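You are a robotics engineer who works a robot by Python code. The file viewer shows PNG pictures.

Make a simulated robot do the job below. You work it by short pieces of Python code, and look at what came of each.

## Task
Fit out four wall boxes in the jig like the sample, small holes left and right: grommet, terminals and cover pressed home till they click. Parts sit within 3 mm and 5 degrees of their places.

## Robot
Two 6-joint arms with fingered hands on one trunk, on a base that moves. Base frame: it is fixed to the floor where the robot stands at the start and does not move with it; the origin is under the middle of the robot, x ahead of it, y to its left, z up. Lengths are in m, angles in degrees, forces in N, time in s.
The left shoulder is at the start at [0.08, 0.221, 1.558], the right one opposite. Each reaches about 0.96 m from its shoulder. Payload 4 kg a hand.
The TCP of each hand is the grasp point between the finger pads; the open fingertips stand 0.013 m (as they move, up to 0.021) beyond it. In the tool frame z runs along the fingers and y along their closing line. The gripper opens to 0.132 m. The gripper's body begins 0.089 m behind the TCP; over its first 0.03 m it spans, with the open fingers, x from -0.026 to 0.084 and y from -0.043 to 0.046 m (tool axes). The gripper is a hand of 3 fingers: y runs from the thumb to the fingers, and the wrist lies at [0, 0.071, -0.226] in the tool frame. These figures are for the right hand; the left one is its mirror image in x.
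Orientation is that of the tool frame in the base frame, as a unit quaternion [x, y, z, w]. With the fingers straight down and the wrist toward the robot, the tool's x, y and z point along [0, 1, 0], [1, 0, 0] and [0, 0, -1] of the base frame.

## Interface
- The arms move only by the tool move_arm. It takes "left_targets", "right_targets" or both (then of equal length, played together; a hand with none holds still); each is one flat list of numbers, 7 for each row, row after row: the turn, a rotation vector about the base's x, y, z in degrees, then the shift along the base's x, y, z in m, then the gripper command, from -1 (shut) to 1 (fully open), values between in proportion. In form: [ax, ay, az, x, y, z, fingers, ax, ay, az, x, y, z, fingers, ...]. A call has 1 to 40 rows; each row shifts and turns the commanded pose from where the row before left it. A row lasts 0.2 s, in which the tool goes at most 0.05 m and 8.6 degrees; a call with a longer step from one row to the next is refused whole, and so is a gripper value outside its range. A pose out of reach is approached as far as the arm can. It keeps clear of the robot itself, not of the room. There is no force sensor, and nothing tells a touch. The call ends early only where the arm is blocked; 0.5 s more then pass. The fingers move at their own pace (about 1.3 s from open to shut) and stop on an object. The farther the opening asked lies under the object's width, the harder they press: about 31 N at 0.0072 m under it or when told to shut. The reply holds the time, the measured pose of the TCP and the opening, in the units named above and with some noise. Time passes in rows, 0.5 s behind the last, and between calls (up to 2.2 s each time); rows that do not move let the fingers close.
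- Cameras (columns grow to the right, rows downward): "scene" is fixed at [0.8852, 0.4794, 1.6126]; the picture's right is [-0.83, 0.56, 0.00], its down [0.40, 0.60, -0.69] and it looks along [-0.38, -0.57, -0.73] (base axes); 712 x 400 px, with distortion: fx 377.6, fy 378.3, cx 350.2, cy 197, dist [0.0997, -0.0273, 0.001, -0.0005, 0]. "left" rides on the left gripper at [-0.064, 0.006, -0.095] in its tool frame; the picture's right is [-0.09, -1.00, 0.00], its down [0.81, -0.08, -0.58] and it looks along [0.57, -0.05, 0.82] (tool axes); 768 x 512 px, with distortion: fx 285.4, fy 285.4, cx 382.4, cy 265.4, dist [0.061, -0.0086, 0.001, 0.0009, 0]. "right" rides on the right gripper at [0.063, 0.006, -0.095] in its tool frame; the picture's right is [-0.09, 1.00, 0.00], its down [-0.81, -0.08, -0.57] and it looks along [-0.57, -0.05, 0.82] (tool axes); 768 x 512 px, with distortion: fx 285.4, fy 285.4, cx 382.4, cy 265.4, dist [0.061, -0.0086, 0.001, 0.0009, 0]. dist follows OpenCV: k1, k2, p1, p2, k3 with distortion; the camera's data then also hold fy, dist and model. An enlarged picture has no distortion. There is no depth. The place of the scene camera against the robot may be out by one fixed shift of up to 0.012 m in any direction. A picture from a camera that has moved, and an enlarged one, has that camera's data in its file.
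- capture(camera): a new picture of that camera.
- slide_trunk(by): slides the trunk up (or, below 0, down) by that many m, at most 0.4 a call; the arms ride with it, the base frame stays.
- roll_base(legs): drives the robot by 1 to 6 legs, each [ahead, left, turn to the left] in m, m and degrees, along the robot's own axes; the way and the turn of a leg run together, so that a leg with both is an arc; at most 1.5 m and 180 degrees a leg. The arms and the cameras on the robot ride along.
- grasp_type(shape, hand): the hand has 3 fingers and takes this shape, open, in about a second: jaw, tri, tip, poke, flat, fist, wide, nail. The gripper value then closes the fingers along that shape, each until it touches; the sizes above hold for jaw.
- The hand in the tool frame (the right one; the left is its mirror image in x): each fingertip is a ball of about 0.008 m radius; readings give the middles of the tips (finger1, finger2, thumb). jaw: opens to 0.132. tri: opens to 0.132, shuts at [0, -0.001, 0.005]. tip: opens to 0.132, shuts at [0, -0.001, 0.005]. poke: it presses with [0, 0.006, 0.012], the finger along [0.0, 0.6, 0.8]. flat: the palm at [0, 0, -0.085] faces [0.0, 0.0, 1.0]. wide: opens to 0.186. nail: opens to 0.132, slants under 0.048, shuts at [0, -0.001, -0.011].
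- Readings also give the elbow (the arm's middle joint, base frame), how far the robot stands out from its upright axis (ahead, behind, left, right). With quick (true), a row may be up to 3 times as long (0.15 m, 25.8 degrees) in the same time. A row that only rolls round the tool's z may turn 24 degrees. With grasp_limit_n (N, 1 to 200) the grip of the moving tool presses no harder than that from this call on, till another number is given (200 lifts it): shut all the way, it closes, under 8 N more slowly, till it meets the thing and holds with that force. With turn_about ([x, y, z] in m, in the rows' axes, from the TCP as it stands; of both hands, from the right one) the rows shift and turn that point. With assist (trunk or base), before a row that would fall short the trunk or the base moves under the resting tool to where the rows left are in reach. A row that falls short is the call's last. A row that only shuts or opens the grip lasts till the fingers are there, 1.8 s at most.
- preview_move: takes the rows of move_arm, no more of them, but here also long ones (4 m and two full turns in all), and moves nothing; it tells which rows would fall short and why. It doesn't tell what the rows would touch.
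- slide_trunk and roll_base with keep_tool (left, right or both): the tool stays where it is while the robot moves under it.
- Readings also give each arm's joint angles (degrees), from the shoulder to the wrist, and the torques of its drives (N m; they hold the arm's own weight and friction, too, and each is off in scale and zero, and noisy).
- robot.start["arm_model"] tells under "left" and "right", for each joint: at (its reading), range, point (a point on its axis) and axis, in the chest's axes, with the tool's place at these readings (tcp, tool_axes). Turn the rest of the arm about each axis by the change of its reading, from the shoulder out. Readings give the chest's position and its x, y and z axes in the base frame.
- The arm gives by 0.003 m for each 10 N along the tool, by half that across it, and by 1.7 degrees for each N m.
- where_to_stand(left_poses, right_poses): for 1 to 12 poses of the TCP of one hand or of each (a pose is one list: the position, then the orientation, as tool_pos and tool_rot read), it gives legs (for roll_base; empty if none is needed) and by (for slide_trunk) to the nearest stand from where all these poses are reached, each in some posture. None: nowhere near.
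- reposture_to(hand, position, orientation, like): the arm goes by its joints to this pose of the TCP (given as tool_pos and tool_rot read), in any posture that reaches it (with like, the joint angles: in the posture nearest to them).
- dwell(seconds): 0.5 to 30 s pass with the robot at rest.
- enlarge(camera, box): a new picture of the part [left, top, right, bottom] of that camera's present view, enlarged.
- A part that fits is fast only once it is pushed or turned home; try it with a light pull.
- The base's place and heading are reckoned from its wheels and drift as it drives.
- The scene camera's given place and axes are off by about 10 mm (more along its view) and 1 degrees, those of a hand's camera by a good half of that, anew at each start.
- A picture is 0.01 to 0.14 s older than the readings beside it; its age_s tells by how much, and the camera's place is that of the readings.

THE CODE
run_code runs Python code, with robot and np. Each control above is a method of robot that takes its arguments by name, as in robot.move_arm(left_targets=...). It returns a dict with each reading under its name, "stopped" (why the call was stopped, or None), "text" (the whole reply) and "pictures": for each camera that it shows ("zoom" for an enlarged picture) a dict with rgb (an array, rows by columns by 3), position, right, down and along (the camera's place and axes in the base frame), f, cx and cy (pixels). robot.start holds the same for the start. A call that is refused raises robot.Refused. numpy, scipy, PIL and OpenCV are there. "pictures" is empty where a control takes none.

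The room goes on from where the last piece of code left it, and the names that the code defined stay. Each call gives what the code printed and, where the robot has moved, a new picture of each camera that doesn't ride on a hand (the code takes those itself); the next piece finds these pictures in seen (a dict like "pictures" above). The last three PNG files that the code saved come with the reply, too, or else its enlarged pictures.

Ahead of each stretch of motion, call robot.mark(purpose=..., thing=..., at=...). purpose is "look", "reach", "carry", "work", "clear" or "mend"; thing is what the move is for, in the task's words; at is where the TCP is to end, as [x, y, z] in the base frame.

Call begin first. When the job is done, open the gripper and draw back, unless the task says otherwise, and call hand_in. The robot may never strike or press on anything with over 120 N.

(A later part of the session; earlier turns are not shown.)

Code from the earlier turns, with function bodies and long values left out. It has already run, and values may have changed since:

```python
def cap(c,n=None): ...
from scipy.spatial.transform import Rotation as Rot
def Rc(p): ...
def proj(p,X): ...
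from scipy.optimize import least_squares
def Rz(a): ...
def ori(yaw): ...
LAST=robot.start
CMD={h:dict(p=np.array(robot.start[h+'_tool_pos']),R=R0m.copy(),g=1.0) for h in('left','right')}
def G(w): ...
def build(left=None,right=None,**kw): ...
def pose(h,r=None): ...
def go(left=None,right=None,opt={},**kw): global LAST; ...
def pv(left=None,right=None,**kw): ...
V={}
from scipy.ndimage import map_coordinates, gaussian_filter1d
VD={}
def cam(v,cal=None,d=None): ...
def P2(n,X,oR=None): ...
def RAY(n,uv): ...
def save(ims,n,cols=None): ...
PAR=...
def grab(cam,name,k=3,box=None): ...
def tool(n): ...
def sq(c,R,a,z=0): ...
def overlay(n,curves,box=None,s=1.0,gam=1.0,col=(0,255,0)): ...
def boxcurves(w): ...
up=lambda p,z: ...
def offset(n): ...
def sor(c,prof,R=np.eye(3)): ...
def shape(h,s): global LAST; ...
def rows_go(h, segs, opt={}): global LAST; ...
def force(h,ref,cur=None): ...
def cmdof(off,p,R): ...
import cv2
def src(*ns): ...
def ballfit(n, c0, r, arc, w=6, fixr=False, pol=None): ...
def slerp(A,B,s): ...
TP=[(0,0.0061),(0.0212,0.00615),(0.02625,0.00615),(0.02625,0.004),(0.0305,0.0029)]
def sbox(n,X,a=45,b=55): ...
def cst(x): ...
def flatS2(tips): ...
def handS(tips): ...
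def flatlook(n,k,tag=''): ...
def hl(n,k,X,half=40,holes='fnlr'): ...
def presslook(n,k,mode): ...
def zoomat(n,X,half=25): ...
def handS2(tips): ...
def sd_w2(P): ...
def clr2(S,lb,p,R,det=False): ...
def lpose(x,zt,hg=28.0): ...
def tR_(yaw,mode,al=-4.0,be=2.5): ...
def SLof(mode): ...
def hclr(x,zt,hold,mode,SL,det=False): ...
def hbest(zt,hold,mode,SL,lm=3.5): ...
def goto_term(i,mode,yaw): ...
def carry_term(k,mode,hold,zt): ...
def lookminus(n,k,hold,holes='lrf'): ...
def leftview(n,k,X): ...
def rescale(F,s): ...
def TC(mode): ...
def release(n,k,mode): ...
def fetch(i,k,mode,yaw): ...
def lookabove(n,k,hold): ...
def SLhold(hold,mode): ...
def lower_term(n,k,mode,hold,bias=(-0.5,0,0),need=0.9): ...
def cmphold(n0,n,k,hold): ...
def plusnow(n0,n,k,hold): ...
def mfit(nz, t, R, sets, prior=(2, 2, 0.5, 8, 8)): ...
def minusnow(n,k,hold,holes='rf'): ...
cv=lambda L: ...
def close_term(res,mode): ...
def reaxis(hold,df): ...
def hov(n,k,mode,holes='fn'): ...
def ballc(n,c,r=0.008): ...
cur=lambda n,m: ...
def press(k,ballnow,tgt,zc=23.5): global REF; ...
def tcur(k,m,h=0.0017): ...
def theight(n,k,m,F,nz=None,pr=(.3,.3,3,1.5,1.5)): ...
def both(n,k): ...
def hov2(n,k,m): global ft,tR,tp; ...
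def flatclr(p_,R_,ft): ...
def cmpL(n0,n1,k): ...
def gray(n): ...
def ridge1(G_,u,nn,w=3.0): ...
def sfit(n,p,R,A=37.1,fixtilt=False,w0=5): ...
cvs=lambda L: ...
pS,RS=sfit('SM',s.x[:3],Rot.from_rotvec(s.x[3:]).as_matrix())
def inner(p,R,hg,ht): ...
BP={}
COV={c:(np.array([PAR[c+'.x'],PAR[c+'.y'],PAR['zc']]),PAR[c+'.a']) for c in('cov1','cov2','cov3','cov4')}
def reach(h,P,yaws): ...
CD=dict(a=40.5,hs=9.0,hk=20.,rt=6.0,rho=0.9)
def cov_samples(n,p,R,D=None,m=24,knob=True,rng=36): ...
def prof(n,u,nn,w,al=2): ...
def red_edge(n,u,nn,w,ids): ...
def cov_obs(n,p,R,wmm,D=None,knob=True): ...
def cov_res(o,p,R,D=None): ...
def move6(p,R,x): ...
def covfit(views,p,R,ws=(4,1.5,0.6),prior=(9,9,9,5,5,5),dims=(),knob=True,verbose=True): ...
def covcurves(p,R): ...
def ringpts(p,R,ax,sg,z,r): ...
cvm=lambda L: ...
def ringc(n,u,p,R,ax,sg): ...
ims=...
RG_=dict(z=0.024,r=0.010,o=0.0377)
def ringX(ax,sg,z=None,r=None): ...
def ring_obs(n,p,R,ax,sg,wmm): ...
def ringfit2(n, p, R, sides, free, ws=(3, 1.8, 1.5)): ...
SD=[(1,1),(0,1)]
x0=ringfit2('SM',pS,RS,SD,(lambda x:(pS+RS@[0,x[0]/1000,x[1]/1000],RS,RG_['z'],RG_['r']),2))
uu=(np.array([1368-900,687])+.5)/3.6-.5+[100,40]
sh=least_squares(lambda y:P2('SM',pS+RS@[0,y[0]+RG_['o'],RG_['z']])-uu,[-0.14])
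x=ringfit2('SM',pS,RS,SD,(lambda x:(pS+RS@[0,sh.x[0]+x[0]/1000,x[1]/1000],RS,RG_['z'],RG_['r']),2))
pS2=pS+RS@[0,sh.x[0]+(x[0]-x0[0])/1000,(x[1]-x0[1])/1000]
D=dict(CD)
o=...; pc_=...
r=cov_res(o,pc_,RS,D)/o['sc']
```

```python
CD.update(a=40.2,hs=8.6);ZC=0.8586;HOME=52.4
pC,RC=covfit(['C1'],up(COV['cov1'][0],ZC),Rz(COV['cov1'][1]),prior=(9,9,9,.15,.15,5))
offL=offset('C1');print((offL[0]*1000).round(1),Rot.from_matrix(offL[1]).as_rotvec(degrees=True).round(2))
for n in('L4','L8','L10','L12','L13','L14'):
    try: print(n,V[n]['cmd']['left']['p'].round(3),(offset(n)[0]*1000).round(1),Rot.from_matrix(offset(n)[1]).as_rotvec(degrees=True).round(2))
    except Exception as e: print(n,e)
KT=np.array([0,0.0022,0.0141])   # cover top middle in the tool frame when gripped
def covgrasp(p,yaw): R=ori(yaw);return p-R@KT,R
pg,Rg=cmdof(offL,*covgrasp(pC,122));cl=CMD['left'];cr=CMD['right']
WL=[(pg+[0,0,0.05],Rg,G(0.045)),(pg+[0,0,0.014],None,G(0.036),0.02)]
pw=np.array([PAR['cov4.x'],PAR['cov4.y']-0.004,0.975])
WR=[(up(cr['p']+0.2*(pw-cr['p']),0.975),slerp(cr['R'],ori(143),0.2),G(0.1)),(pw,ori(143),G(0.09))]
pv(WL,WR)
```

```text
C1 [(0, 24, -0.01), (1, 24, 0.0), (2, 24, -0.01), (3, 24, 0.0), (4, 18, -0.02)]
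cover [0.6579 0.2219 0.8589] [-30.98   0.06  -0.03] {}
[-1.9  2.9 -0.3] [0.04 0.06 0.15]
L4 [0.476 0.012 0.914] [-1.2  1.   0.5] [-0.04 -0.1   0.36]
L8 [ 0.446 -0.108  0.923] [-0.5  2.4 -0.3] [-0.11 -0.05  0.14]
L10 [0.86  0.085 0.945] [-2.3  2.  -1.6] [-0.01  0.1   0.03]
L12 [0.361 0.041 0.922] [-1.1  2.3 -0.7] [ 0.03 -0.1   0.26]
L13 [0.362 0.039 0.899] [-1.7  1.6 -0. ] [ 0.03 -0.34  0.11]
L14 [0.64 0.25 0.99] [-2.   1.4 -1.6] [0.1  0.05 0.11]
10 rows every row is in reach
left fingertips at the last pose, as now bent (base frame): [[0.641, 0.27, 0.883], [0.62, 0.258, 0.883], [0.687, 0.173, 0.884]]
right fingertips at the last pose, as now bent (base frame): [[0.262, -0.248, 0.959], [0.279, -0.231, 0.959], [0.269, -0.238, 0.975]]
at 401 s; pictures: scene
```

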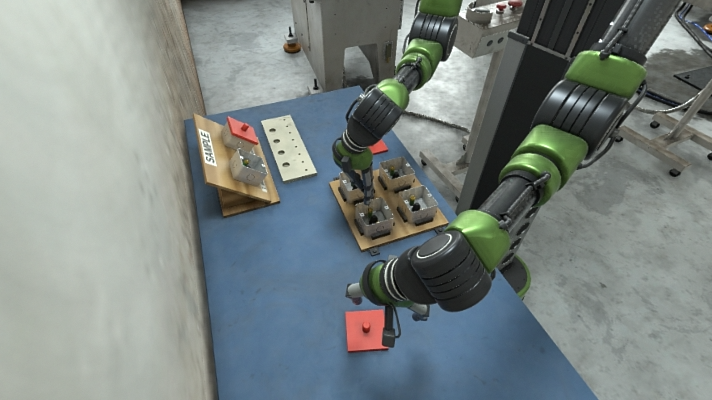

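```python
robot.mark(purpose='reach',thing='cover',at=pw.tolist())
shape('right','jaw')
offL=(np.array([-0.0018,0.0022,-0.0008]),offL[1]);pg,Rg=cmdof(offL,*covgrasp(pC,122))
WL=[(pg+[0,0,0.05],Rg,G(0.045)),(pg+[0,0,0.014],None,G(0.036),0.02)]
robot.mark(purpose='reach',thing='cover',at=pg.tolist())
go(WL,WR)
def covtool(h,n,p,R,prior=(9,9,9,.3,.3,5),ws=(4,1.5,0.6),knob=True):
    cap(h);grab(h,n,3,[215,110,555,400]);p,R=covfit([n],p,R,ws=ws,prior=prior,knob=knob);tp,tR=tool(n);hp,hR=tR.T@(p-tp),tR.T@R
    print('cover in tool',(hp*1000).round(2),'axis',np.degrees(hR[:2,2]).round(2),'yaw',np.degrees(np.arctan2(hR[1,0],hR[0,0])).round(2))
    save(overlay(n,covcurves(p,R),box=np.array([0,0,9999,9999]),s=1.0,gam=.8),'a.png');return p,R,hp,hR
p,R,hp,hR=covtool('left','C2',pC,RC);print(LAST['left_fingertips'])
```

```text
right t 402.0 pos [ 0.4988 -0.024   0.9546] err mm [ 1.9  5.4 -0.4] rot err [-0.12 -0.3   0.03] open 0.132 q [-29.4, 11.0, 0.0, 84.4, -30.7, -91.1, -98.1] chest z 1.5571
jaw [[0.0121, 0.0687, 0.0085], [-0.0119, 0.0721, 0.0077], [-0.0012, -0.0712, 0.0066]]
left t 404.5 pos [0.6583 0.2204 0.8872] err mm [-2.5  2.6 -0.6] rot err [-0.21  0.11  0.2 ] open 0.0361 q [6.4, 32.0, 0.0, 39.2, 42.5, -59.4, 97.3] chest z 1.5571
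right t 404.5 pos [ 0.2882 -0.251   0.9761] err mm [-0.1  5.9  1.1] rot err [ 0.15 -0.05  0.08] open 0.0916 q [-4.4, -36.7, 0.0, 127.9, -28.6, -62.0, -131.5] chest z 1.5571
   C2 [(0, 23, 0.0), (1, 22, 0.0), (2, 11, -0.0), (3, 17, 0.0), (4, 16, -0.03)]
cover [0.6588 0.2213 0.8575] [-31.11   0.16   0.01] {}
cover in tool [-0.6   0.6  28.83] axis [ 0.24 -0.2 ] yaw -116.81
[[-0.0123, 0.0262, 0.0045], [0.0124, 0.0258, 0.0046], [-0.0005, -0.026, 0.0041]]
at 405 s; pictures: scene, a.png
```

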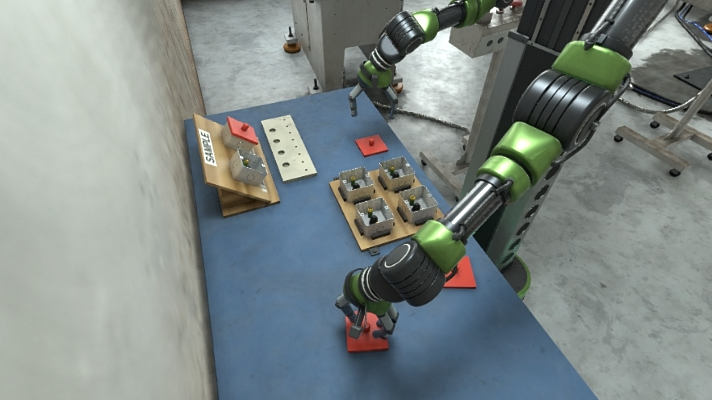

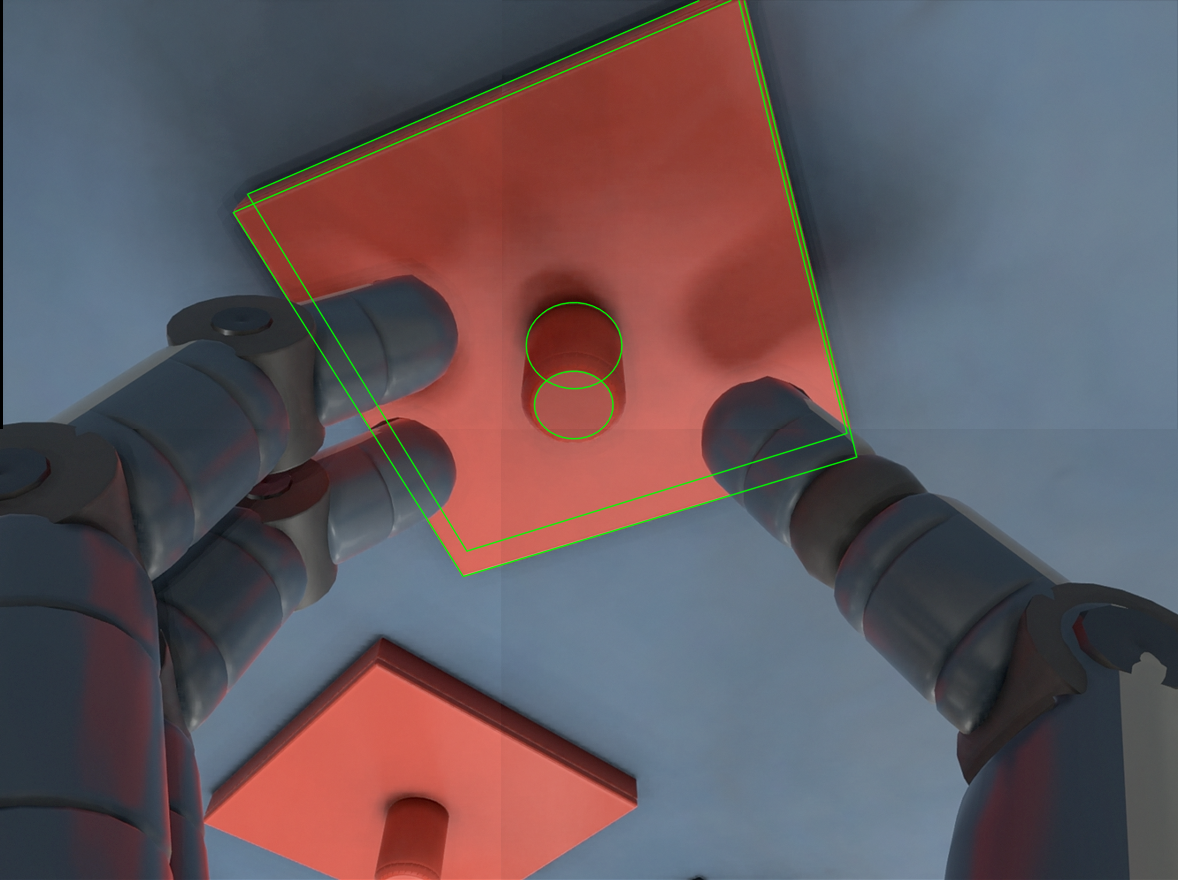

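```python
n='C2';tp,tR=tool(n);ft=np.array(LAST['left_fingertips'])*1000
B_=[]
for c0,arc in((ft[0],(-100,60)),(ft[1],(-100,50)),(ft[2],(110,260))):
    r=ballfit(n,c0,8,arc,w=5);print(c0,r[:3]);B_.append(r[3])
save(overlay(n,[ballc(n,tp+tR@f/1000) for f in ft],box=np.array([300,230,900,580]),s=2,gam=.6),'a.png')
def avggrab(c_,n,k_,box,m=2):
    acc=[]
    for i in range(m):
        cap(c_);v=grab(c_,n,k_,box);acc.append(v['rgb'].astype(float))
    V[n]['rgb']=np.mean(acc,0).astype(np.uint8)
avggrab('scene','J0',6,[325,150,450,250])
for kk in BP: BP[kk]=sfit('J0',*BP[kk],fixtilt=True,w0=5)
b0=cap('right');ub=np.array([proj(b0,BP[kk][0]+[0,0,0.04])[0] for kk in BP]);print(ub.round())
bxR=[ub[:,0].min()-60,ub[:,1].min()-40,ub[:,0].max()+60,ub[:,1].max()+30];grab('right','J0R',6,bxR);print(V['J0R']['rgb'].shape)
save(overlay('J0R',sum([boxcurves(BP[kk])[3:] for kk in BP],[]),box=np.array([0,0,9999,9999]),s=.9,gam=.7),'b.png')
```

```text
[-12.3  26.2   4.5] (array([-12.3,  25.2,   4.7]), np.float64(7.79), 0.2)
[12.4 25.8  4.6] (array([11.1, 25.7,  5.6]), np.float64(8.18), 0.24)
[ -0.5 -26.    4.1] (array([ -0.7, -27.2,   3.9]), np.float64(9.02), 0.41)
J0 rim ok 48 rms 0.1 lugs [ 0.16 -0.23  0.06 -0.49] p [0.479  0.0111 0.8606] rot [-13.97  -0.    -0.01]
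J0 rim ok 48 rms 0.04 lugs [ 0.29 -0.27  0.09 -0.33] p [ 0.4487 -0.1091  0.8608] rot [-14.18  -0.    -0.  ]
J0 rim ok 48 rms 0.01 lugs [ 0.18 -0.13 -0.19 -0.59] p [0.363  0.0408 0.861 ] rot [-13.93  -0.     0.  ]
J0 rim ok 48 rms 0.01 lugs [ 0.23 -0.28 -0.02 -0.34] p [ 0.3328 -0.0796  0.8612] rot [-14.03  -0.    -0.  ]
[[412. 441.]
 [362. 390.]
 [510. 419.]
 [474. 356.]]
(948, 1801, 3)
at 405 s; pictures: a.png, b.png
```

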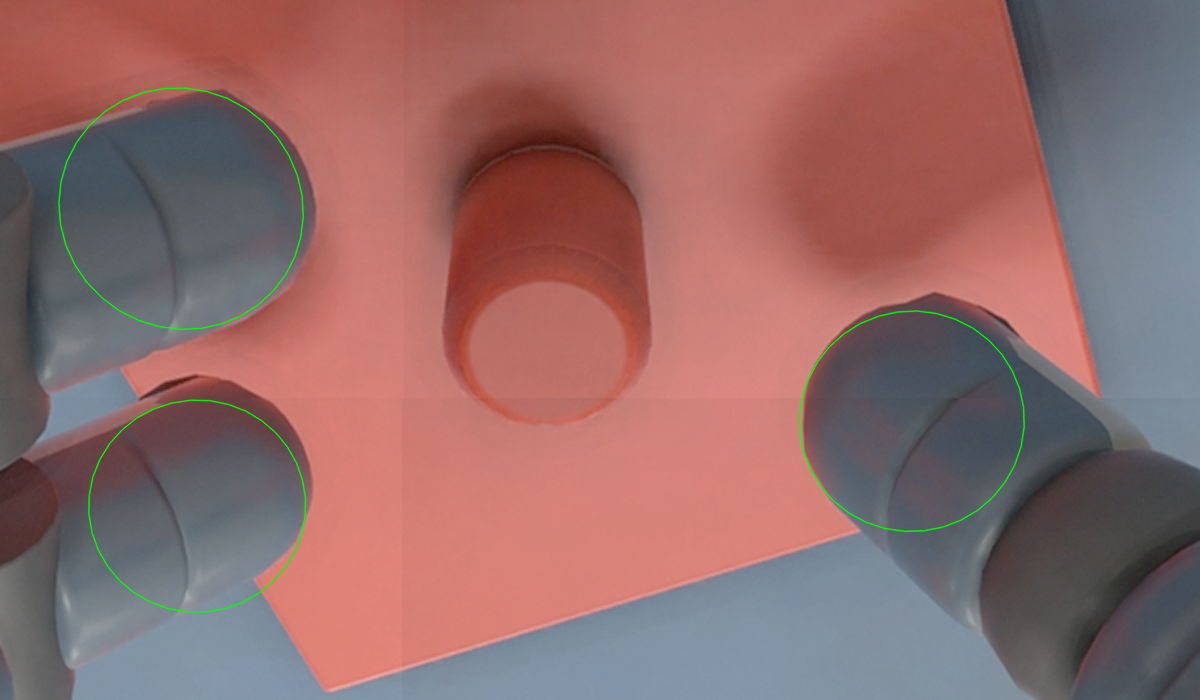

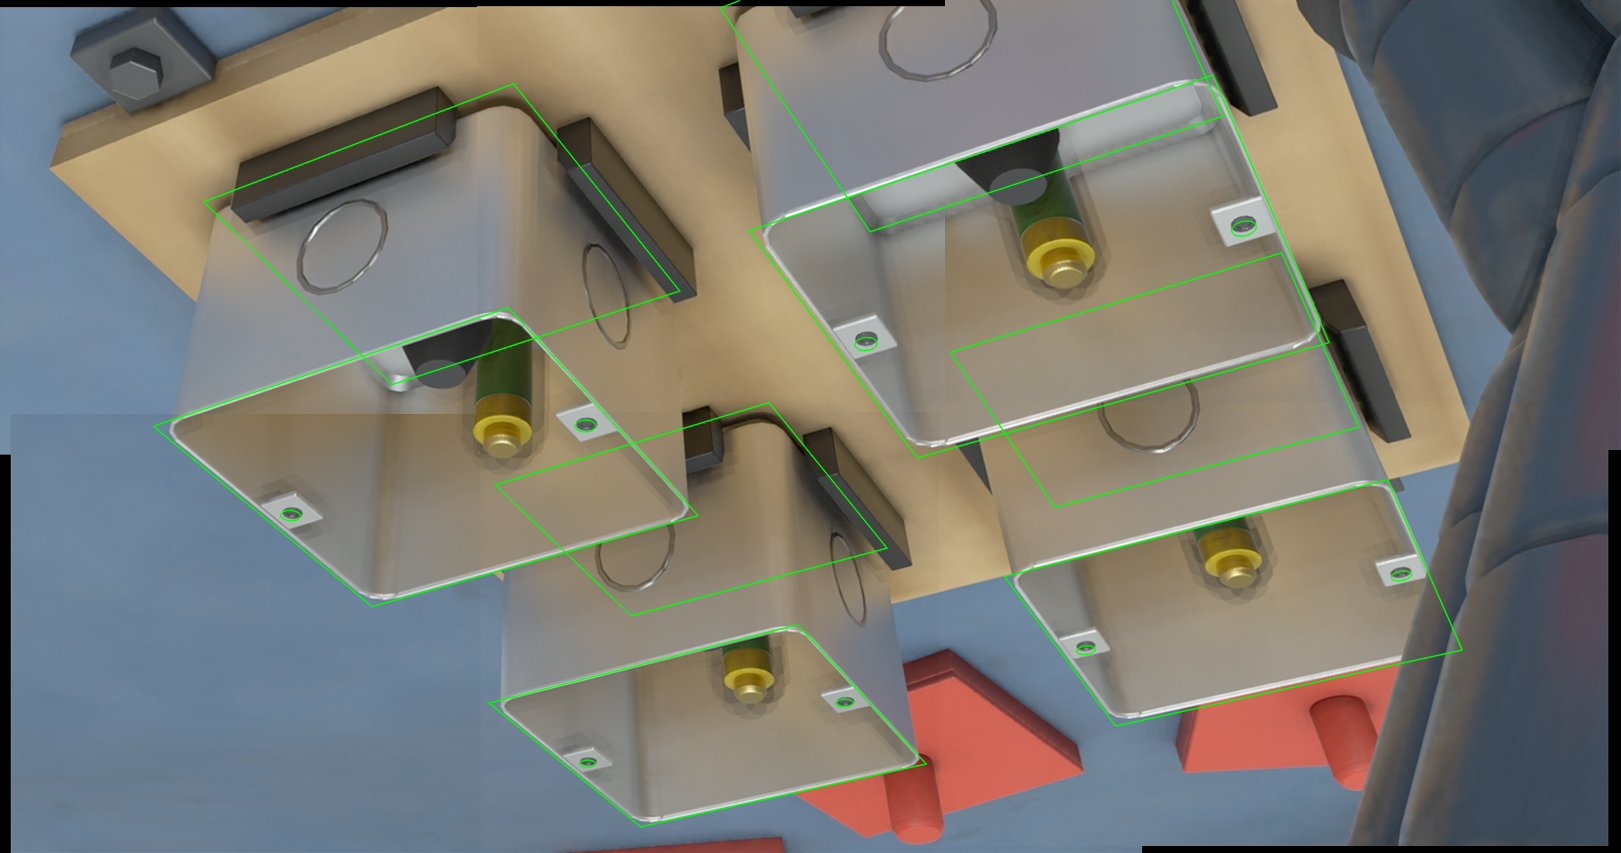

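```python
def ridge2(n,u,nn,w,hw):
    t,I=prof(n,u,nn,w+hw+.5,2);I=I.mean(2);m=int(round(hw/0.25));Is=gaussian_filter1d(I,max(m/2.5,1),axis=1,mode='nearest')
    r=Is[:,m:-m]-0.5*(Is[:,:-2*m]+Is[:,2*m:]);k_=np.clip(r.argmax(1),1,r.shape[1]-2);i=np.arange(len(u));a,b,c=r[i,k_-1],r[i,k_],r[i,k_+1]
    return t[m:-m][k_]+0.25*np.clip(0.5*(a-c)/np.minimum(a-2*b+c,-1e-9),-1,1),b
def rimfit(n,p,R,A=37.0,ws=(2.5,1.2,0.8),sides=(0,1,2,3),verbose=True):
    H=PAR['H'];ts=np.r_[np.linspace(-29,-7,8),np.linspace(7,29,8)]/1000;X=[];T=[];ids=[]
    for i,(ax,sg) in enumerate(((0,1),(1,1),(0,-1),(1,-1))):
        if i in sides:
            for t in ts: x=[0,0,H];x[ax]=sg*A/1000;x[1-ax]=t;X.append(x);d=[0,0,0];d[1-ax]=1;T.append(d);ids.append(i)
    X,T,ids=np.array(X),np.array(T,float),np.array(ids);sc=V[n]['f']/np.linalg.norm(cam(n)[0]-p)/1000;tot=np.zeros(4)
    for w in ws:
        u=P2(n,p+X@R.T);t=P2(n,p+(X+1e-4*T)@R.T)-u;t/=np.linalg.norm(t,axis=1)[:,None];nn=np.c_[t[:,1],-t[:,0]];d,st=ridge2(n,u,nn,w*sc,max(1.5,0.75*sc));E=u+nn*d[:,None];ok=st>4
        def f(x):
            pp,RR=move6(p,R,[*x[:3],0,0,x[3]]);r=((P2(n,pp+X@RR.T)-E)*nn).sum(1)[ok]/sc;return np.r_[np.sign(r)*np.sqrt(np.log1p(r*r/.04)*.04)/0.2,(tot[2]+x[2])/0.4]
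        s=least_squares(f,np.zeros(4));tot+=s.x;p,R=move6(p,R,[*s.x[:3],0,0,s.x[3]])
    r=((P2(n,p+X@R.T)-E)*nn).sum(1)/sc
    if verbose: print(n,'moved',tot.round(2),[(int((ok&(ids==i)).sum()),round(float(np.median(r[ok&(ids==i)])),2)) for i in sides if (ok&(ids==i)).any()],'yaw',round(float(Rot.from_matrix(R).as_euler('ZYX',degrees=True)[0]),2))
    return p,R
ANC={}
for kk in BP:
    p,R=BP[kk];p=up(p,0.8611)+0;pS_,RS_=rimfit('J0',p,R);pR_,RR_=rimfit('J0R',pS_,RS_);BP[kk]=(pS_,Rot.from_matrix([RS_,RR_]).mean().as_matrix());ANC[kk]=pR_-pS_;print(kk,pS_.round(4),(ANC[kk]*1000).round(2))
ims=[]
for kk in BP:
    p,R=BP[kk];p=p+ANC[kk];X=p+R@[0,0.025,0.028];ims.append(overlay('J0R',sor(p+R@[0,0.025,0.0021],TP,R),box=sbox('J0R',X,60,60),s=3.5,gam=.7))
save(ims,'a.png')
```

```text
J0 moved [0.51 0.65 0.46 0.01] [(16, 0.03), (16, -0.07), (16, -0.02), (16, 0.08)] yaw -13.96
J0R moved [-1.01 -1.   -1.01 -0.02] [(16, -0.03), (16, -0.0), (16, 0.01), (16, -0.05)] yaw -13.97
FL [0.4795 0.0117 0.8616] [-1.01 -1.   -1.01]
J0 moved [0.51 0.73 0.5  0.03] [(16, 0.05), (16, -0.05), (16, -0.06), (16, 0.06)] yaw -14.16
J0R moved [-0.81 -0.73 -1.11  0.04] [(16, -0.04), (16, 0.01), (16, 0.03), (16, -0.02)] yaw -14.12
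FR [ 0.4492 -0.1083  0.8616] [-0.81 -0.73 -1.11]
J0 moved [0.49 0.43 0.58 0.02] [(16, 0.06), (16, -0.05), (16, -0.06), (16, 0.05)] yaw -13.92
J0R moved [-1.23 -1.76 -0.76  0.1 ] [(16, -0.01), (14, 0.04), (9, 0.01), (16, -0.14)] yaw -13.81
NL [0.3634 0.0412 0.8617] [-1.23 -1.76 -0.76]
J0 moved [0.41 0.43 0.61 0.02] [(16, 0.06), (16, -0.05), (16, -0.06), (16, 0.06)] yaw -14.02
J0R moved [-0.91 -1.07 -1.01  0.14] [(16, -0.02), (16, 0.03), (16, 0.02), (16, -0.08)] yaw -13.88
NR [ 0.3332 -0.0791  0.8617] [-0.91 -1.07 -1.01]
at 405 s; pictures: a.png
```

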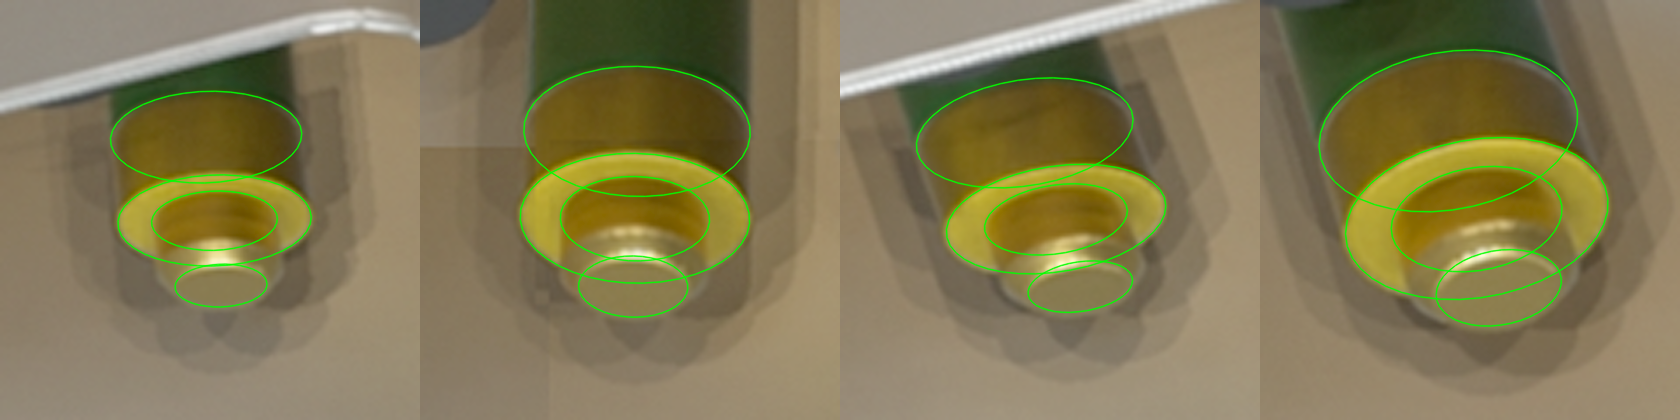

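```python
KT=np.array([-0.0005,0.0019,0.0143])
def covclose(h,n,hp,lim=12):
    tp,tR=tool(n);d=tR@(hp-KT);c=CMD[h];robot.mark(purpose='reach',thing='cover',at=(c['p']+d).tolist())
    rows_go(h,[(c['p']+d+[0,0,0.004],None,G(0.026),1),(c['p']+d,None,G(0.022),1),(None,None,G(0.004),1),(None,None,None,1)],opt={'grasp_limit_n':lim})
covclose('left','C2',hp)
p,R,hp,hR=covtool('left','C3',p,R)
```

```text
left t 406.7 pos [0.6594 0.2183 0.8728] err mm [-2.2  1.6 -0.4] rot err [0.04 0.06 0.42] open 0.01 q [6.2, 34.8, 0.0, 31.6, 44.5, -55.7, 93.5] chest z 1.5571
   tips [[-0.0124, 0.0113, 0.004], [0.0118, 0.0094, 0.0043], [-0.0005, -0.011, 0.003]] tq [-0.28, 15.46, -0.91, 6.39, 0.49, 0.06, -0.04]
   C3 []
cover [ 0.3323 -0.0802  0.8607] [-13.95  -0.    -0.  ] {}
cover in tool [436.15 -77.9   13.6 ] axis [ 0.27 -0.09] yaw -133.87
at 407 s; pictures: scene, a.png
```

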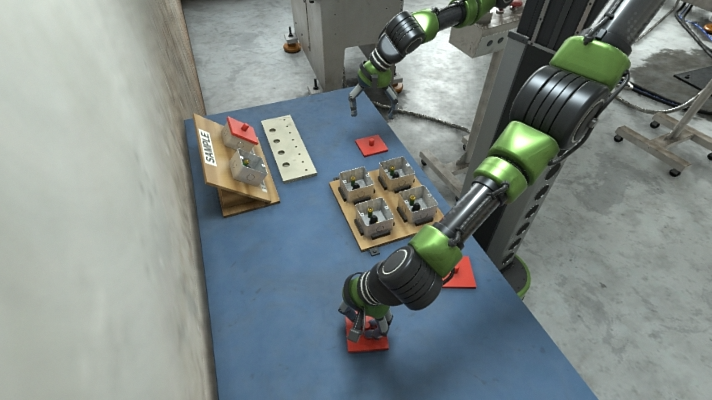

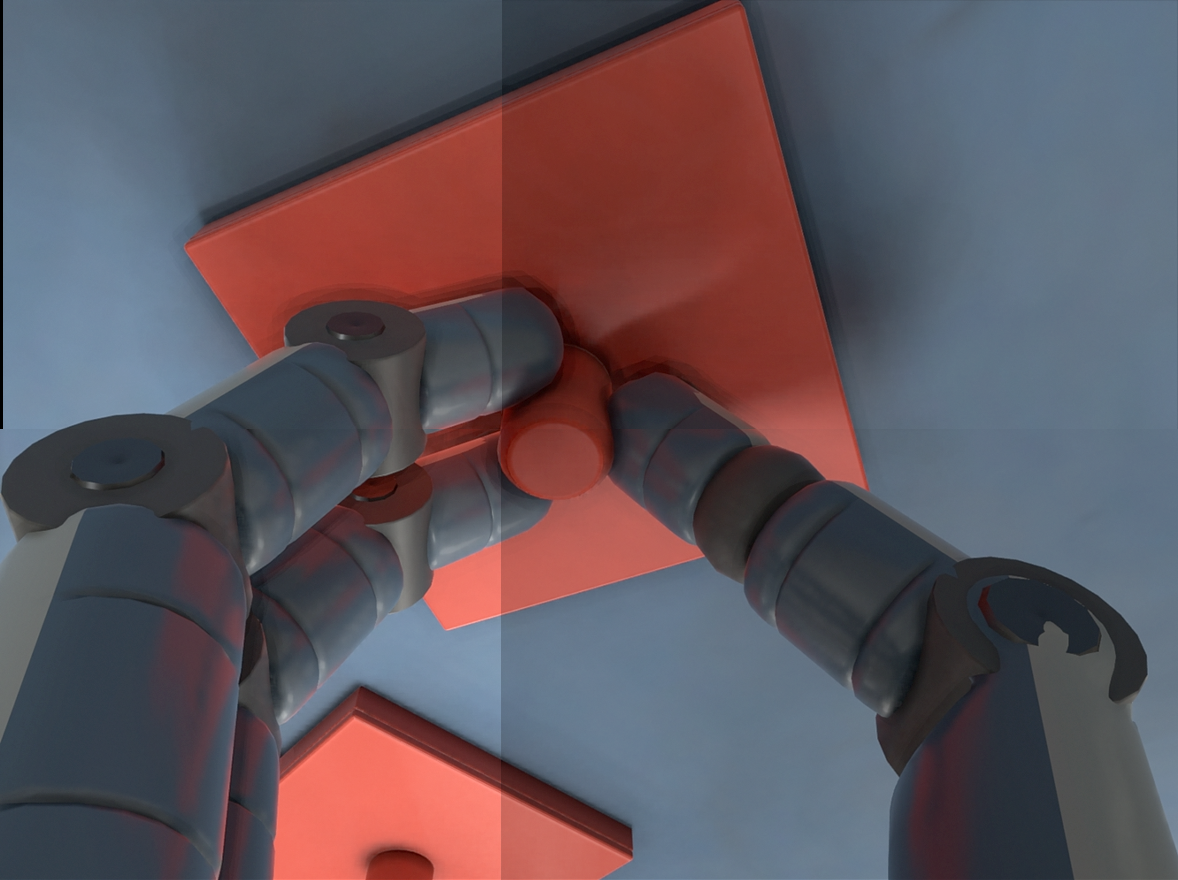

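```python
pc,Rc_,hp,hR=covtool('left','C3',np.array([0.6588,0.2213,0.8575]),Rz(-31.1),prior=(9,9,9,2,2,5))
```

```text
C3 [(0, 24, -0.0), (1, 24, 0.0), (2, 7, -0.0), (3, 15, 0.0), (4, 15, -0.02)]
cover [0.6591 0.2206 0.8585] [-30.47  -0.63  -0.76] {}
cover in tool [-0.71  2.67 13.62] axis [-0.12  0.81] yaw -117.34
at 407 s; pictures: a.png
```

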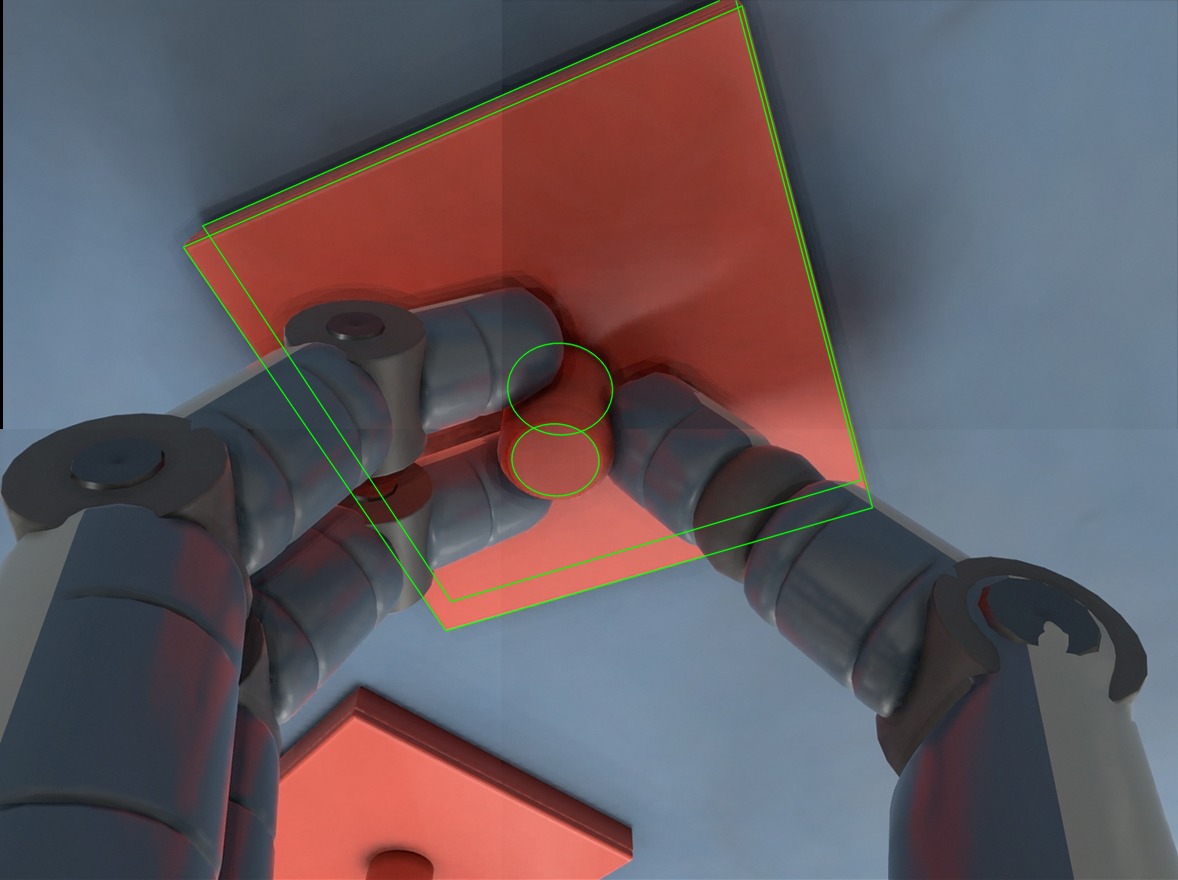

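```python
def covpose(k,hp,hR,z,d=(0,0),near=None):
    # tool pose that puts the cover's top middle z mm over the box floor, square with the box
    p,R=BP[k];best=None
    for j in range(4):
        Rt=R@Rz(90*j)@hR.T;a=Rot.from_matrix(Rt@near.T).magnitude()
        if best is None or a<best[0]: best=(a,Rt,j)
    Rt=best[1];return p+R@np.array([d[0],d[1],z])/1000-Rt@hp,Rt,best[2]
def covcarry(h,k,hp,hR,off,zt=0.957):
    c=CMD[h];pt,Rt,j=covpose(k,hp,hR,68,near=c['R']);p,R=cmdof(off,pt,Rt);D=np.linalg.norm((p-c['p'])[:2])
    W=[(c['p']+[0,0,0.012],None,None,0.012),(up(c['p']+0.015/D*(p-c['p']),0.925),slerp(c['R'],R,0.05),None,0.035),(up(c['p']+0.07/D*(p-c['p']),zt),slerp(c['R'],R,0.3),None),(up(p+0.015/D*(c['p']-p),zt),R,None),(p,None,None,0.012)]
    a,end,n_=build(**{h:W});r=robot.preview_move(**a);print(n_,r['text'][:150])
    if not r['text'].startswith('every row'): return None
    robot.mark(purpose='carry',thing='cover',at=p.tolist());go(**{h:W});return j
k='FL';offL=(np.array([-0.0012,0.0016,-0.0003]),offset('L4')[1])
j=covcarry('left',k,hp,hR,offL)
tp_,tR_now=pose('left');pc,Rc_,hp,hR=covtool('left','C4',tp_+tR_now@hp,tR_now@hR,prior=(9,9,9,2,2,5))
```

```text
13 every row is in reach
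left fingertips at the last pose, as now bent (base frame): [[0.48, 0.026, 0.939], [0.465, 0.007, 0.94], [0.488, 0.002, 0.941]]
left t 410.0 pos [0.4813 0.0087 0.9441] err mm [-1.1  1.   0.7] rot err [-0.01  0.17 -0.17] open 0.0086 q [-25.4, 1.0, 0.0, 93.3, 12.3, -57.1, 160.4] chest z 1.5582
   C4 [(0, 24, 0.0), (1, 23, -0.01), (2, 7, 0.0), (3, 15, -0.0), (4, 17, -0.23)]
cover [0.4797 0.0106 0.9297] [-14.38   0.07  -0.12] {}
cover in tool [-0.79  2.49 14.11] axis [0.11 1.03] yaw -117.37
at 410 s; pictures: scene, a.png
```

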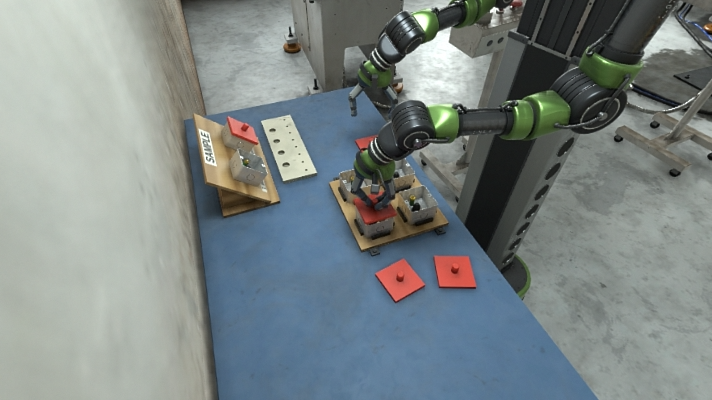

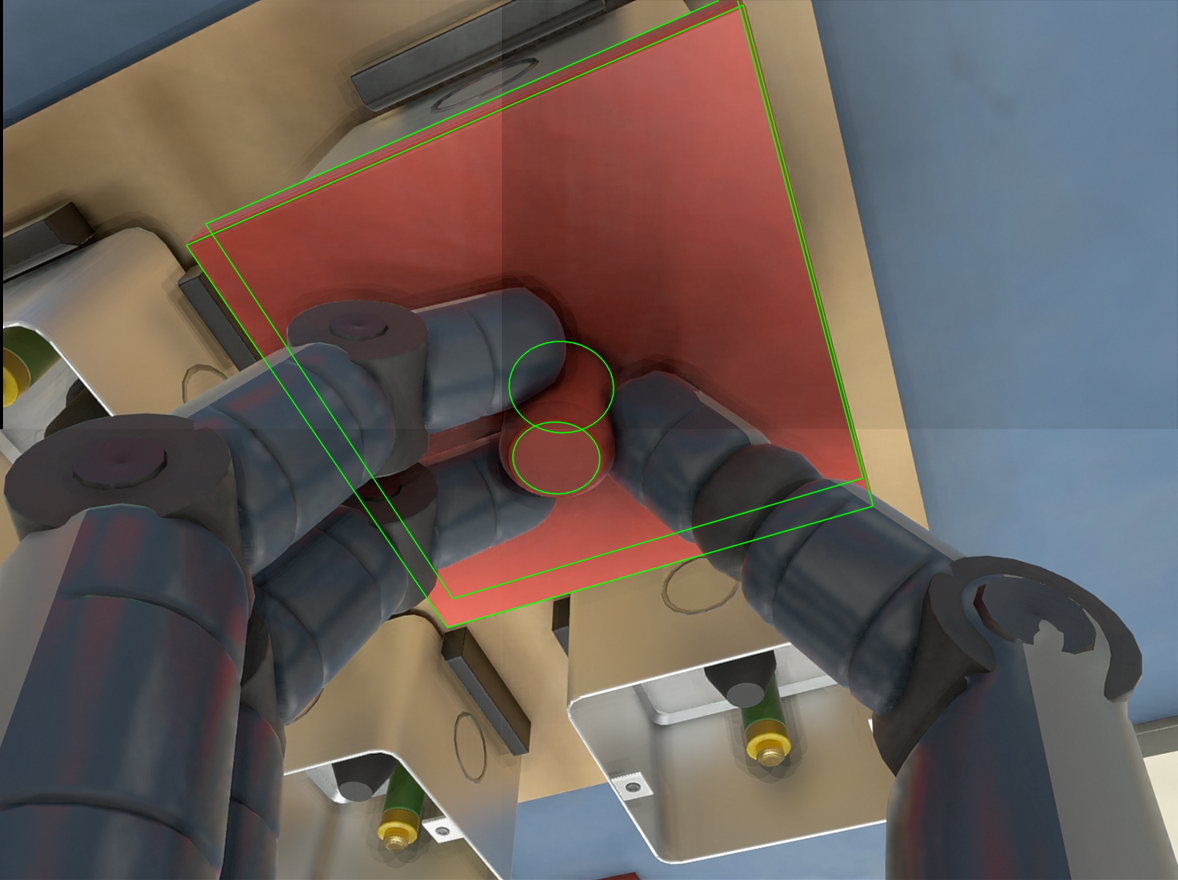

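```python
def gimg(n):
    g=cv2.GaussianBlur(np.log(V[n]['rgb'].astype(np.float32).mean(2)+12),(0,0),1.0);return g-cv2.GaussianBlur(g,(0,0),4)
def trackpts(skip=(),covered=()):
    X=[]
    for kk,(p,R) in BP.items():
        if kk in skip: continue
        if kk in covered: X+=[p+R@[sx*0.0402,sy*0.0402,0.049] for sx in(1,-1) for sy in(1,-1)]+[p+R@[0,0,0.0715]]
        else: X+=[p+R@[sx*0.0358,sy*0.0358,0.0493] for sx in(1,-1) for sy in(1,-1)]+[p+R@[sx*0.0325,0,0.0493] for sx in(1,-1)]
    return np.array(X)
def register(n,nref,X,hw=13,sr=14):
    for q_ in('position','right','down','along'): V[n][q_]=V[nref][q_]
    V[n].pop('_R',None);VD[n]=VD[nref].copy() if nref in VD else np.zeros(6);g0,g1=gimg(nref),gimg(n);M=[]
    for x in X:
        u0=P2(nref,x);u1=P2(n,x);i0=np.round(u0).astype(int);i1=np.round(u1).astype(int)
        if min(i0.min()-hw,i1.min()-hw-sr)<2 or i0[0]+hw+2>g0.shape[1] or i0[1]+hw+2>g0.shape[0] or i1[0]+hw+sr+2>g1.shape[1] or i1[1]+hw+sr+2>g1.shape[0]: continue
        T=g0[i0[1]-hw:i0[1]+hw+1,i0[0]-hw:i0[0]+hw+1]
        if T.std()<0.02: continue
        c=cv2.matchTemplate(g1[i1[1]-hw-sr:i1[1]+hw+sr+1,i1[0]-hw-sr:i1[0]+hw+sr+1],T,cv2.TM_CCOEFF_NORMED);a,b=np.unravel_index(c.argmax(),c.shape)
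        if c[a,b]<0.85 or min(a,b)<1 or max(a,b)>2*sr-1: continue
        w=c[a-1:a+2,b-1:b+2].astype(float);gx,gy=(w[1,2]-w[1,0])/2,(w[2,1]-w[0,1])/2;Hh=-np.array([[w[1,2]+w[1,0]-2*w[1,1],(w[2,2]+w[0,0]-w[0,2]-w[2,0])/4],[0,w[2,1]+w[0,1]-2*w[1,1]]]);Hh[1,0]=Hh[0,1]
        if np.linalg.eigvalsh(Hh)[0]<0.005: continue
        d=np.linalg.solve(Hh,[gx,gy]);M.append((x,i1+np.array([b-sr,a-sr])+d+(u0-i0)))
    Xm=np.array([m[0] for m in M]);U_=np.array([m[1] for m in M]);d0=VD[n].copy();print(n,'tracked',len(M),'mean shift px',(U_-P2(n,Xm)).mean(0).round(2),end=' ')
    def f(x):
        VD[n]=d0+np.r_[np.radians(x[:3]),x[3:]/1000];r=(P2(n,Xm)-U_).ravel();return np.r_[np.sign(r)*np.sqrt(np.log1p(r*r/.09)*.09)/0.3,x[:3]/0.2,x[3:]/1.5]
    s=least_squares(f,np.zeros(6));f(s.x);print('rms',np.sqrt(((P2(n,Xm)-U_)**2).mean()).round(2),s.x.round(2))
def shiftcam(n,d):
    VD[n]=(VD[n] if n in VD else np.zeros(6))+np.r_[0,0,0,Rc(V[n]).T@d]
SIDE=dict(h='right',ref='J0R',box=bxR,covered=[])
def stereo(n,k,p,R,prior=(9,9,9,2,2,3),show=True,ws=(4,1.5,0.6),skip=None):
    b0=cap('scene');u=proj(b0,BP[k][0]+[0,0,0.04])[0];avggrab('scene',n+'S',6,[u[0]-32,u[1]-28,u[0]+32,u[1]+28])
    cap(SIDE['h']);grab(SIDE['h'],n+'R',6,SIDE['box']);register(n+'R',SIDE['ref'],trackpts([k]+list(skip or [])+[c for c in SIDE['covered'] if c not in SIDE.get('refcov',[])],SIDE.get('refcov',[]))+ANC[k]);shiftcam(n+'R',-ANC[k])
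    p,R=covfit([n+'S',n+'R'],p,R,ws=ws,prior=prior);b,Rb=BP[k];e=Rb.T@(p-b)*1000;eu=Rot.from_matrix(Rb.T@R).as_euler('ZYX',degrees=True);eu[0]=(eu[0]+45)%90-45
    print('COVER in box',e.round(2),'yaw',eu[0].round(2),'lean',np.degrees((Rb.T@R)[:2,2]).round(2))
    if show:
        C=covcurves(p,R)+boxcurves(BP[k])[5:6]+[BP[k][0]+ringX(ax,sg)[0]@BP[k][1].T for ax,sg in((0,1),(1,1),(0,-1),(1,-1))]
        X=BP[k][0]+[0,0,0.045];s1=V[n+'R']['f']/np.linalg.norm(cam(n+'R')[0]-X)/1000;r1=int(62*s1)
        save([overlay(n+'S',C,box=sbox(n+'S',X,150,150),s=2.6,gam=.7),overlay(n+'R',C,box=sbox(n+'R',X,r1,r1),s=390/r1,gam=.7)],'b.png')
    return p,R
ps,Rs=stereo('C4',k,pc,Rc_)
print('hand camera says',(BP[k][1].T@(pc-BP[k][0])*1000).round(2))
```

```text
C4R tracked 17 mean shift px [3.54 3.18] rms 0.1 [-0.   -0.05  0.03 -0.31 -0.68 -0.31]
   C4S [(0, 23, -0.28), (1, 24, 0.02), (2, 12, -0.04), (3, 11, 0.03), (4, 15, -0.3)]
   C4R [(0, 10, 0.08), (2, 17, 0.0), (3, 24, 0.02)]
cover [0.4796 0.0112 0.9287] [-14.34   0.06  -0.52] {}
COVER in box [ 0.19 -0.46 67.16] yaw -0.38 lean [0.07 0.52]
hand camera says [ 0.36 -1.   68.17]
at 410 s; pictures: b.png
```

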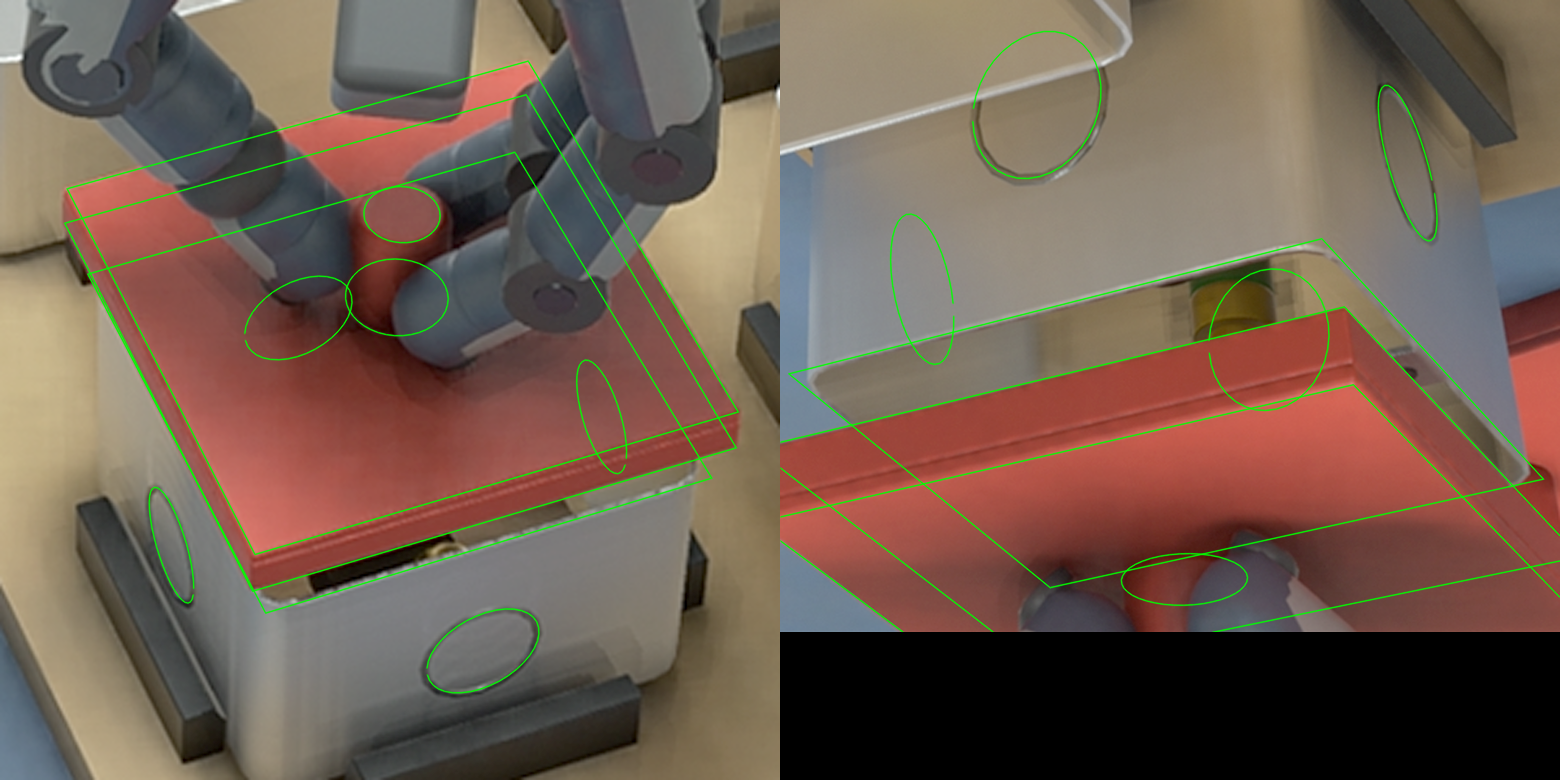

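```python
SIDE['box']=[bxR[0],bxR[1],bxR[2],min(511,bxR[3]+35)]
def covmove(h,k,p,R,z,d=(0,0),n=2,rot=1.0):
    # move the commanded pose so that the cover at (p,R) comes to its place z mm over the floor
    b,Rb=BP[k];j=min(range(4),key=lambda j:Rot.from_matrix(Rb@Rz(90*j)@R.T).magnitude());dR=Rot.from_rotvec(rot*Rot.from_matrix(Rb@Rz(90*j)@R.T).as_rotvec()).as_matrix()
    pt=b+Rb@np.array([d[0],d[1],z])/1000;c=CMD[h];arm=-c['R']@hp;pn=c['p']+(pt-p)+(dR@arm-arm)
    rows_go(h,[(pn,dR@c['R'],None,n)]);return pt,dR@R
robot.mark(purpose='carry',thing='cover',at=(CMD['left']['p']-[0,0,0.014]).tolist())
pe,Re=covmove('left',k,ps,Rs,59.6)
ps,Rs=stereo('C5',k,pe,Re)
```

```text
left t 410.7 pos [0.481  0.0102 0.9364] err mm [-1.3  2.1  0.5] rot err [-0.04  0.18 -0.04] open 0.0086 q [-25.7, 1.0, 0.0, 92.1, 11.5, -55.8, 161.0] chest z 1.5582
   tips [[-0.0118, 0.011, 0.0044], [0.0118, 0.0094, 0.0043], [-0.0005, -0.011, 0.003]] tq [-0.48, 9.01, -0.82, 7.27, 0.16, 0.83, -0.12]
C5R tracked 17 mean shift px [3.6  3.03] rms 0.11 [-0.01 -0.04  0.02 -0.38 -0.67 -0.29]
   C5S [(0, 24, -0.04), (1, 24, -0.04), (2, 12, -0.27), (3, 12, -0.19), (4, 11, 0.0)]
   C5R [(0, 18, -0.02), (1, 2, -0.59), (2, 19, -0.01), (3, 24, -0.05), (4, 4, 0.3)]
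cover [0.48   0.012  0.9212] [-13.87  -0.04   0.3 ] {}
COVER in box [ 0.37  0.36 59.6 ] yaw 0.1 lean [-0.04 -0.3 ]
at 411 s; pictures: scene, b.png
```

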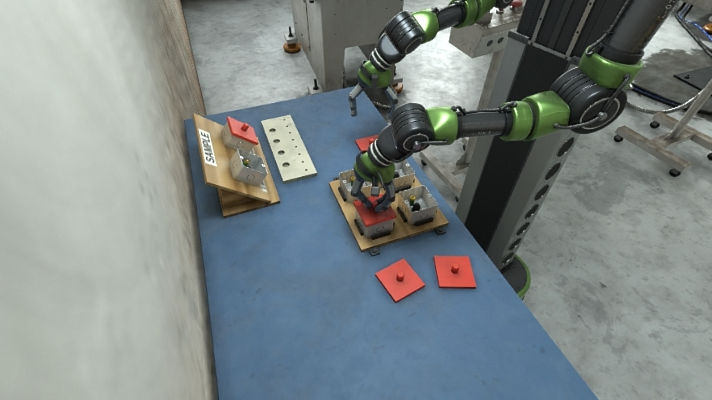

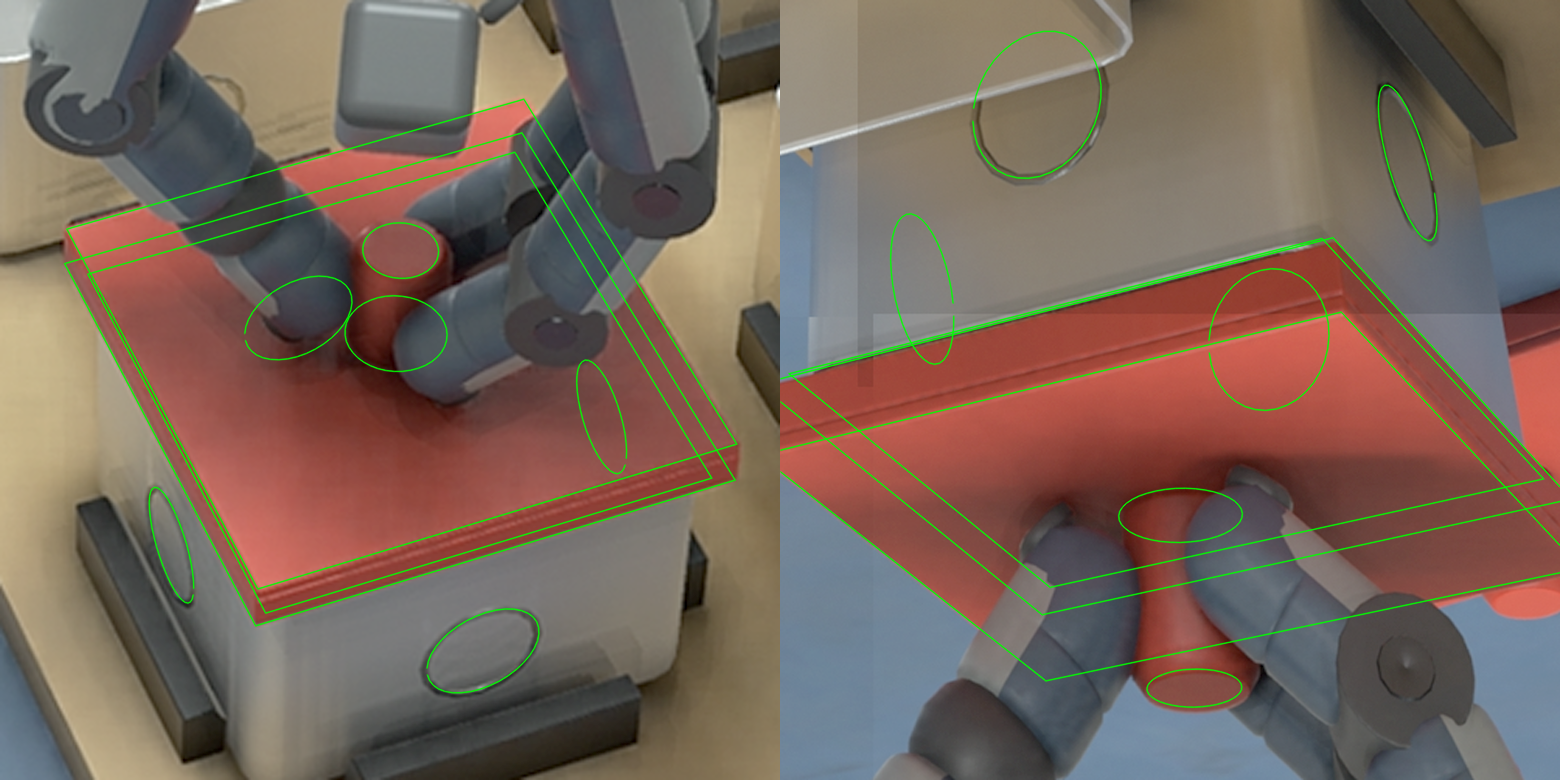

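```python
REF=dict(LAST)
pe,Re=covmove('left',k,ps,Rs,51.5,d=(0.1,0.1),n=3,rot=0.3)
print('force',force('left',REF))
ps,Rs=stereo('C6',k,pe+[0,0,0.002],Re)
```

```text
left t 411.7 pos [0.4802 0.0084 0.9302] err mm [-1.8  0.5  2.4] rot err [-0.01 -0.01 -0.01] open 0.0085 q [-25.9, 0.9, 0.0, 91.1, 11.5, -54.6, 160.9] chest z 1.5583
   tips [[-0.0118, 0.011, 0.0044], [0.0118, 0.0094, 0.0043], [-0.0005, -0.011, 0.003]] tq [-0.12, 7.76, -0.76, 6.28, 0.47, 0.49, -0.01]
force (array([1.4, 0.8, 1.7]), array([ 0.98,  0.1 , -0.07,  0.03, -0.01, -0.03]))
C6R tracked 17 mean shift px [3.43 2.38] rms 0.11 [ 0.01 -0.04  0.02 -0.36 -0.45 -0.28]
   C6S [(0, 24, -0.32), (1, 24, 0.04), (2, 12, -0.01), (3, 11, -0.07), (4, 12, -0.15)]
   C6R [(0, 18, 0.05), (1, 1, -1.01), (2, 19, 0.0), (3, 24, 0.02), (4, 9, 0.36)]
cover [0.4789 0.0115 0.9149] [-14.11   0.1   -0.12] {}
COVER in box [-0.59 -0.38 53.39] yaw -0.15 lean [0.11 0.12]
at 412 s; pictures: scene, b.png
```

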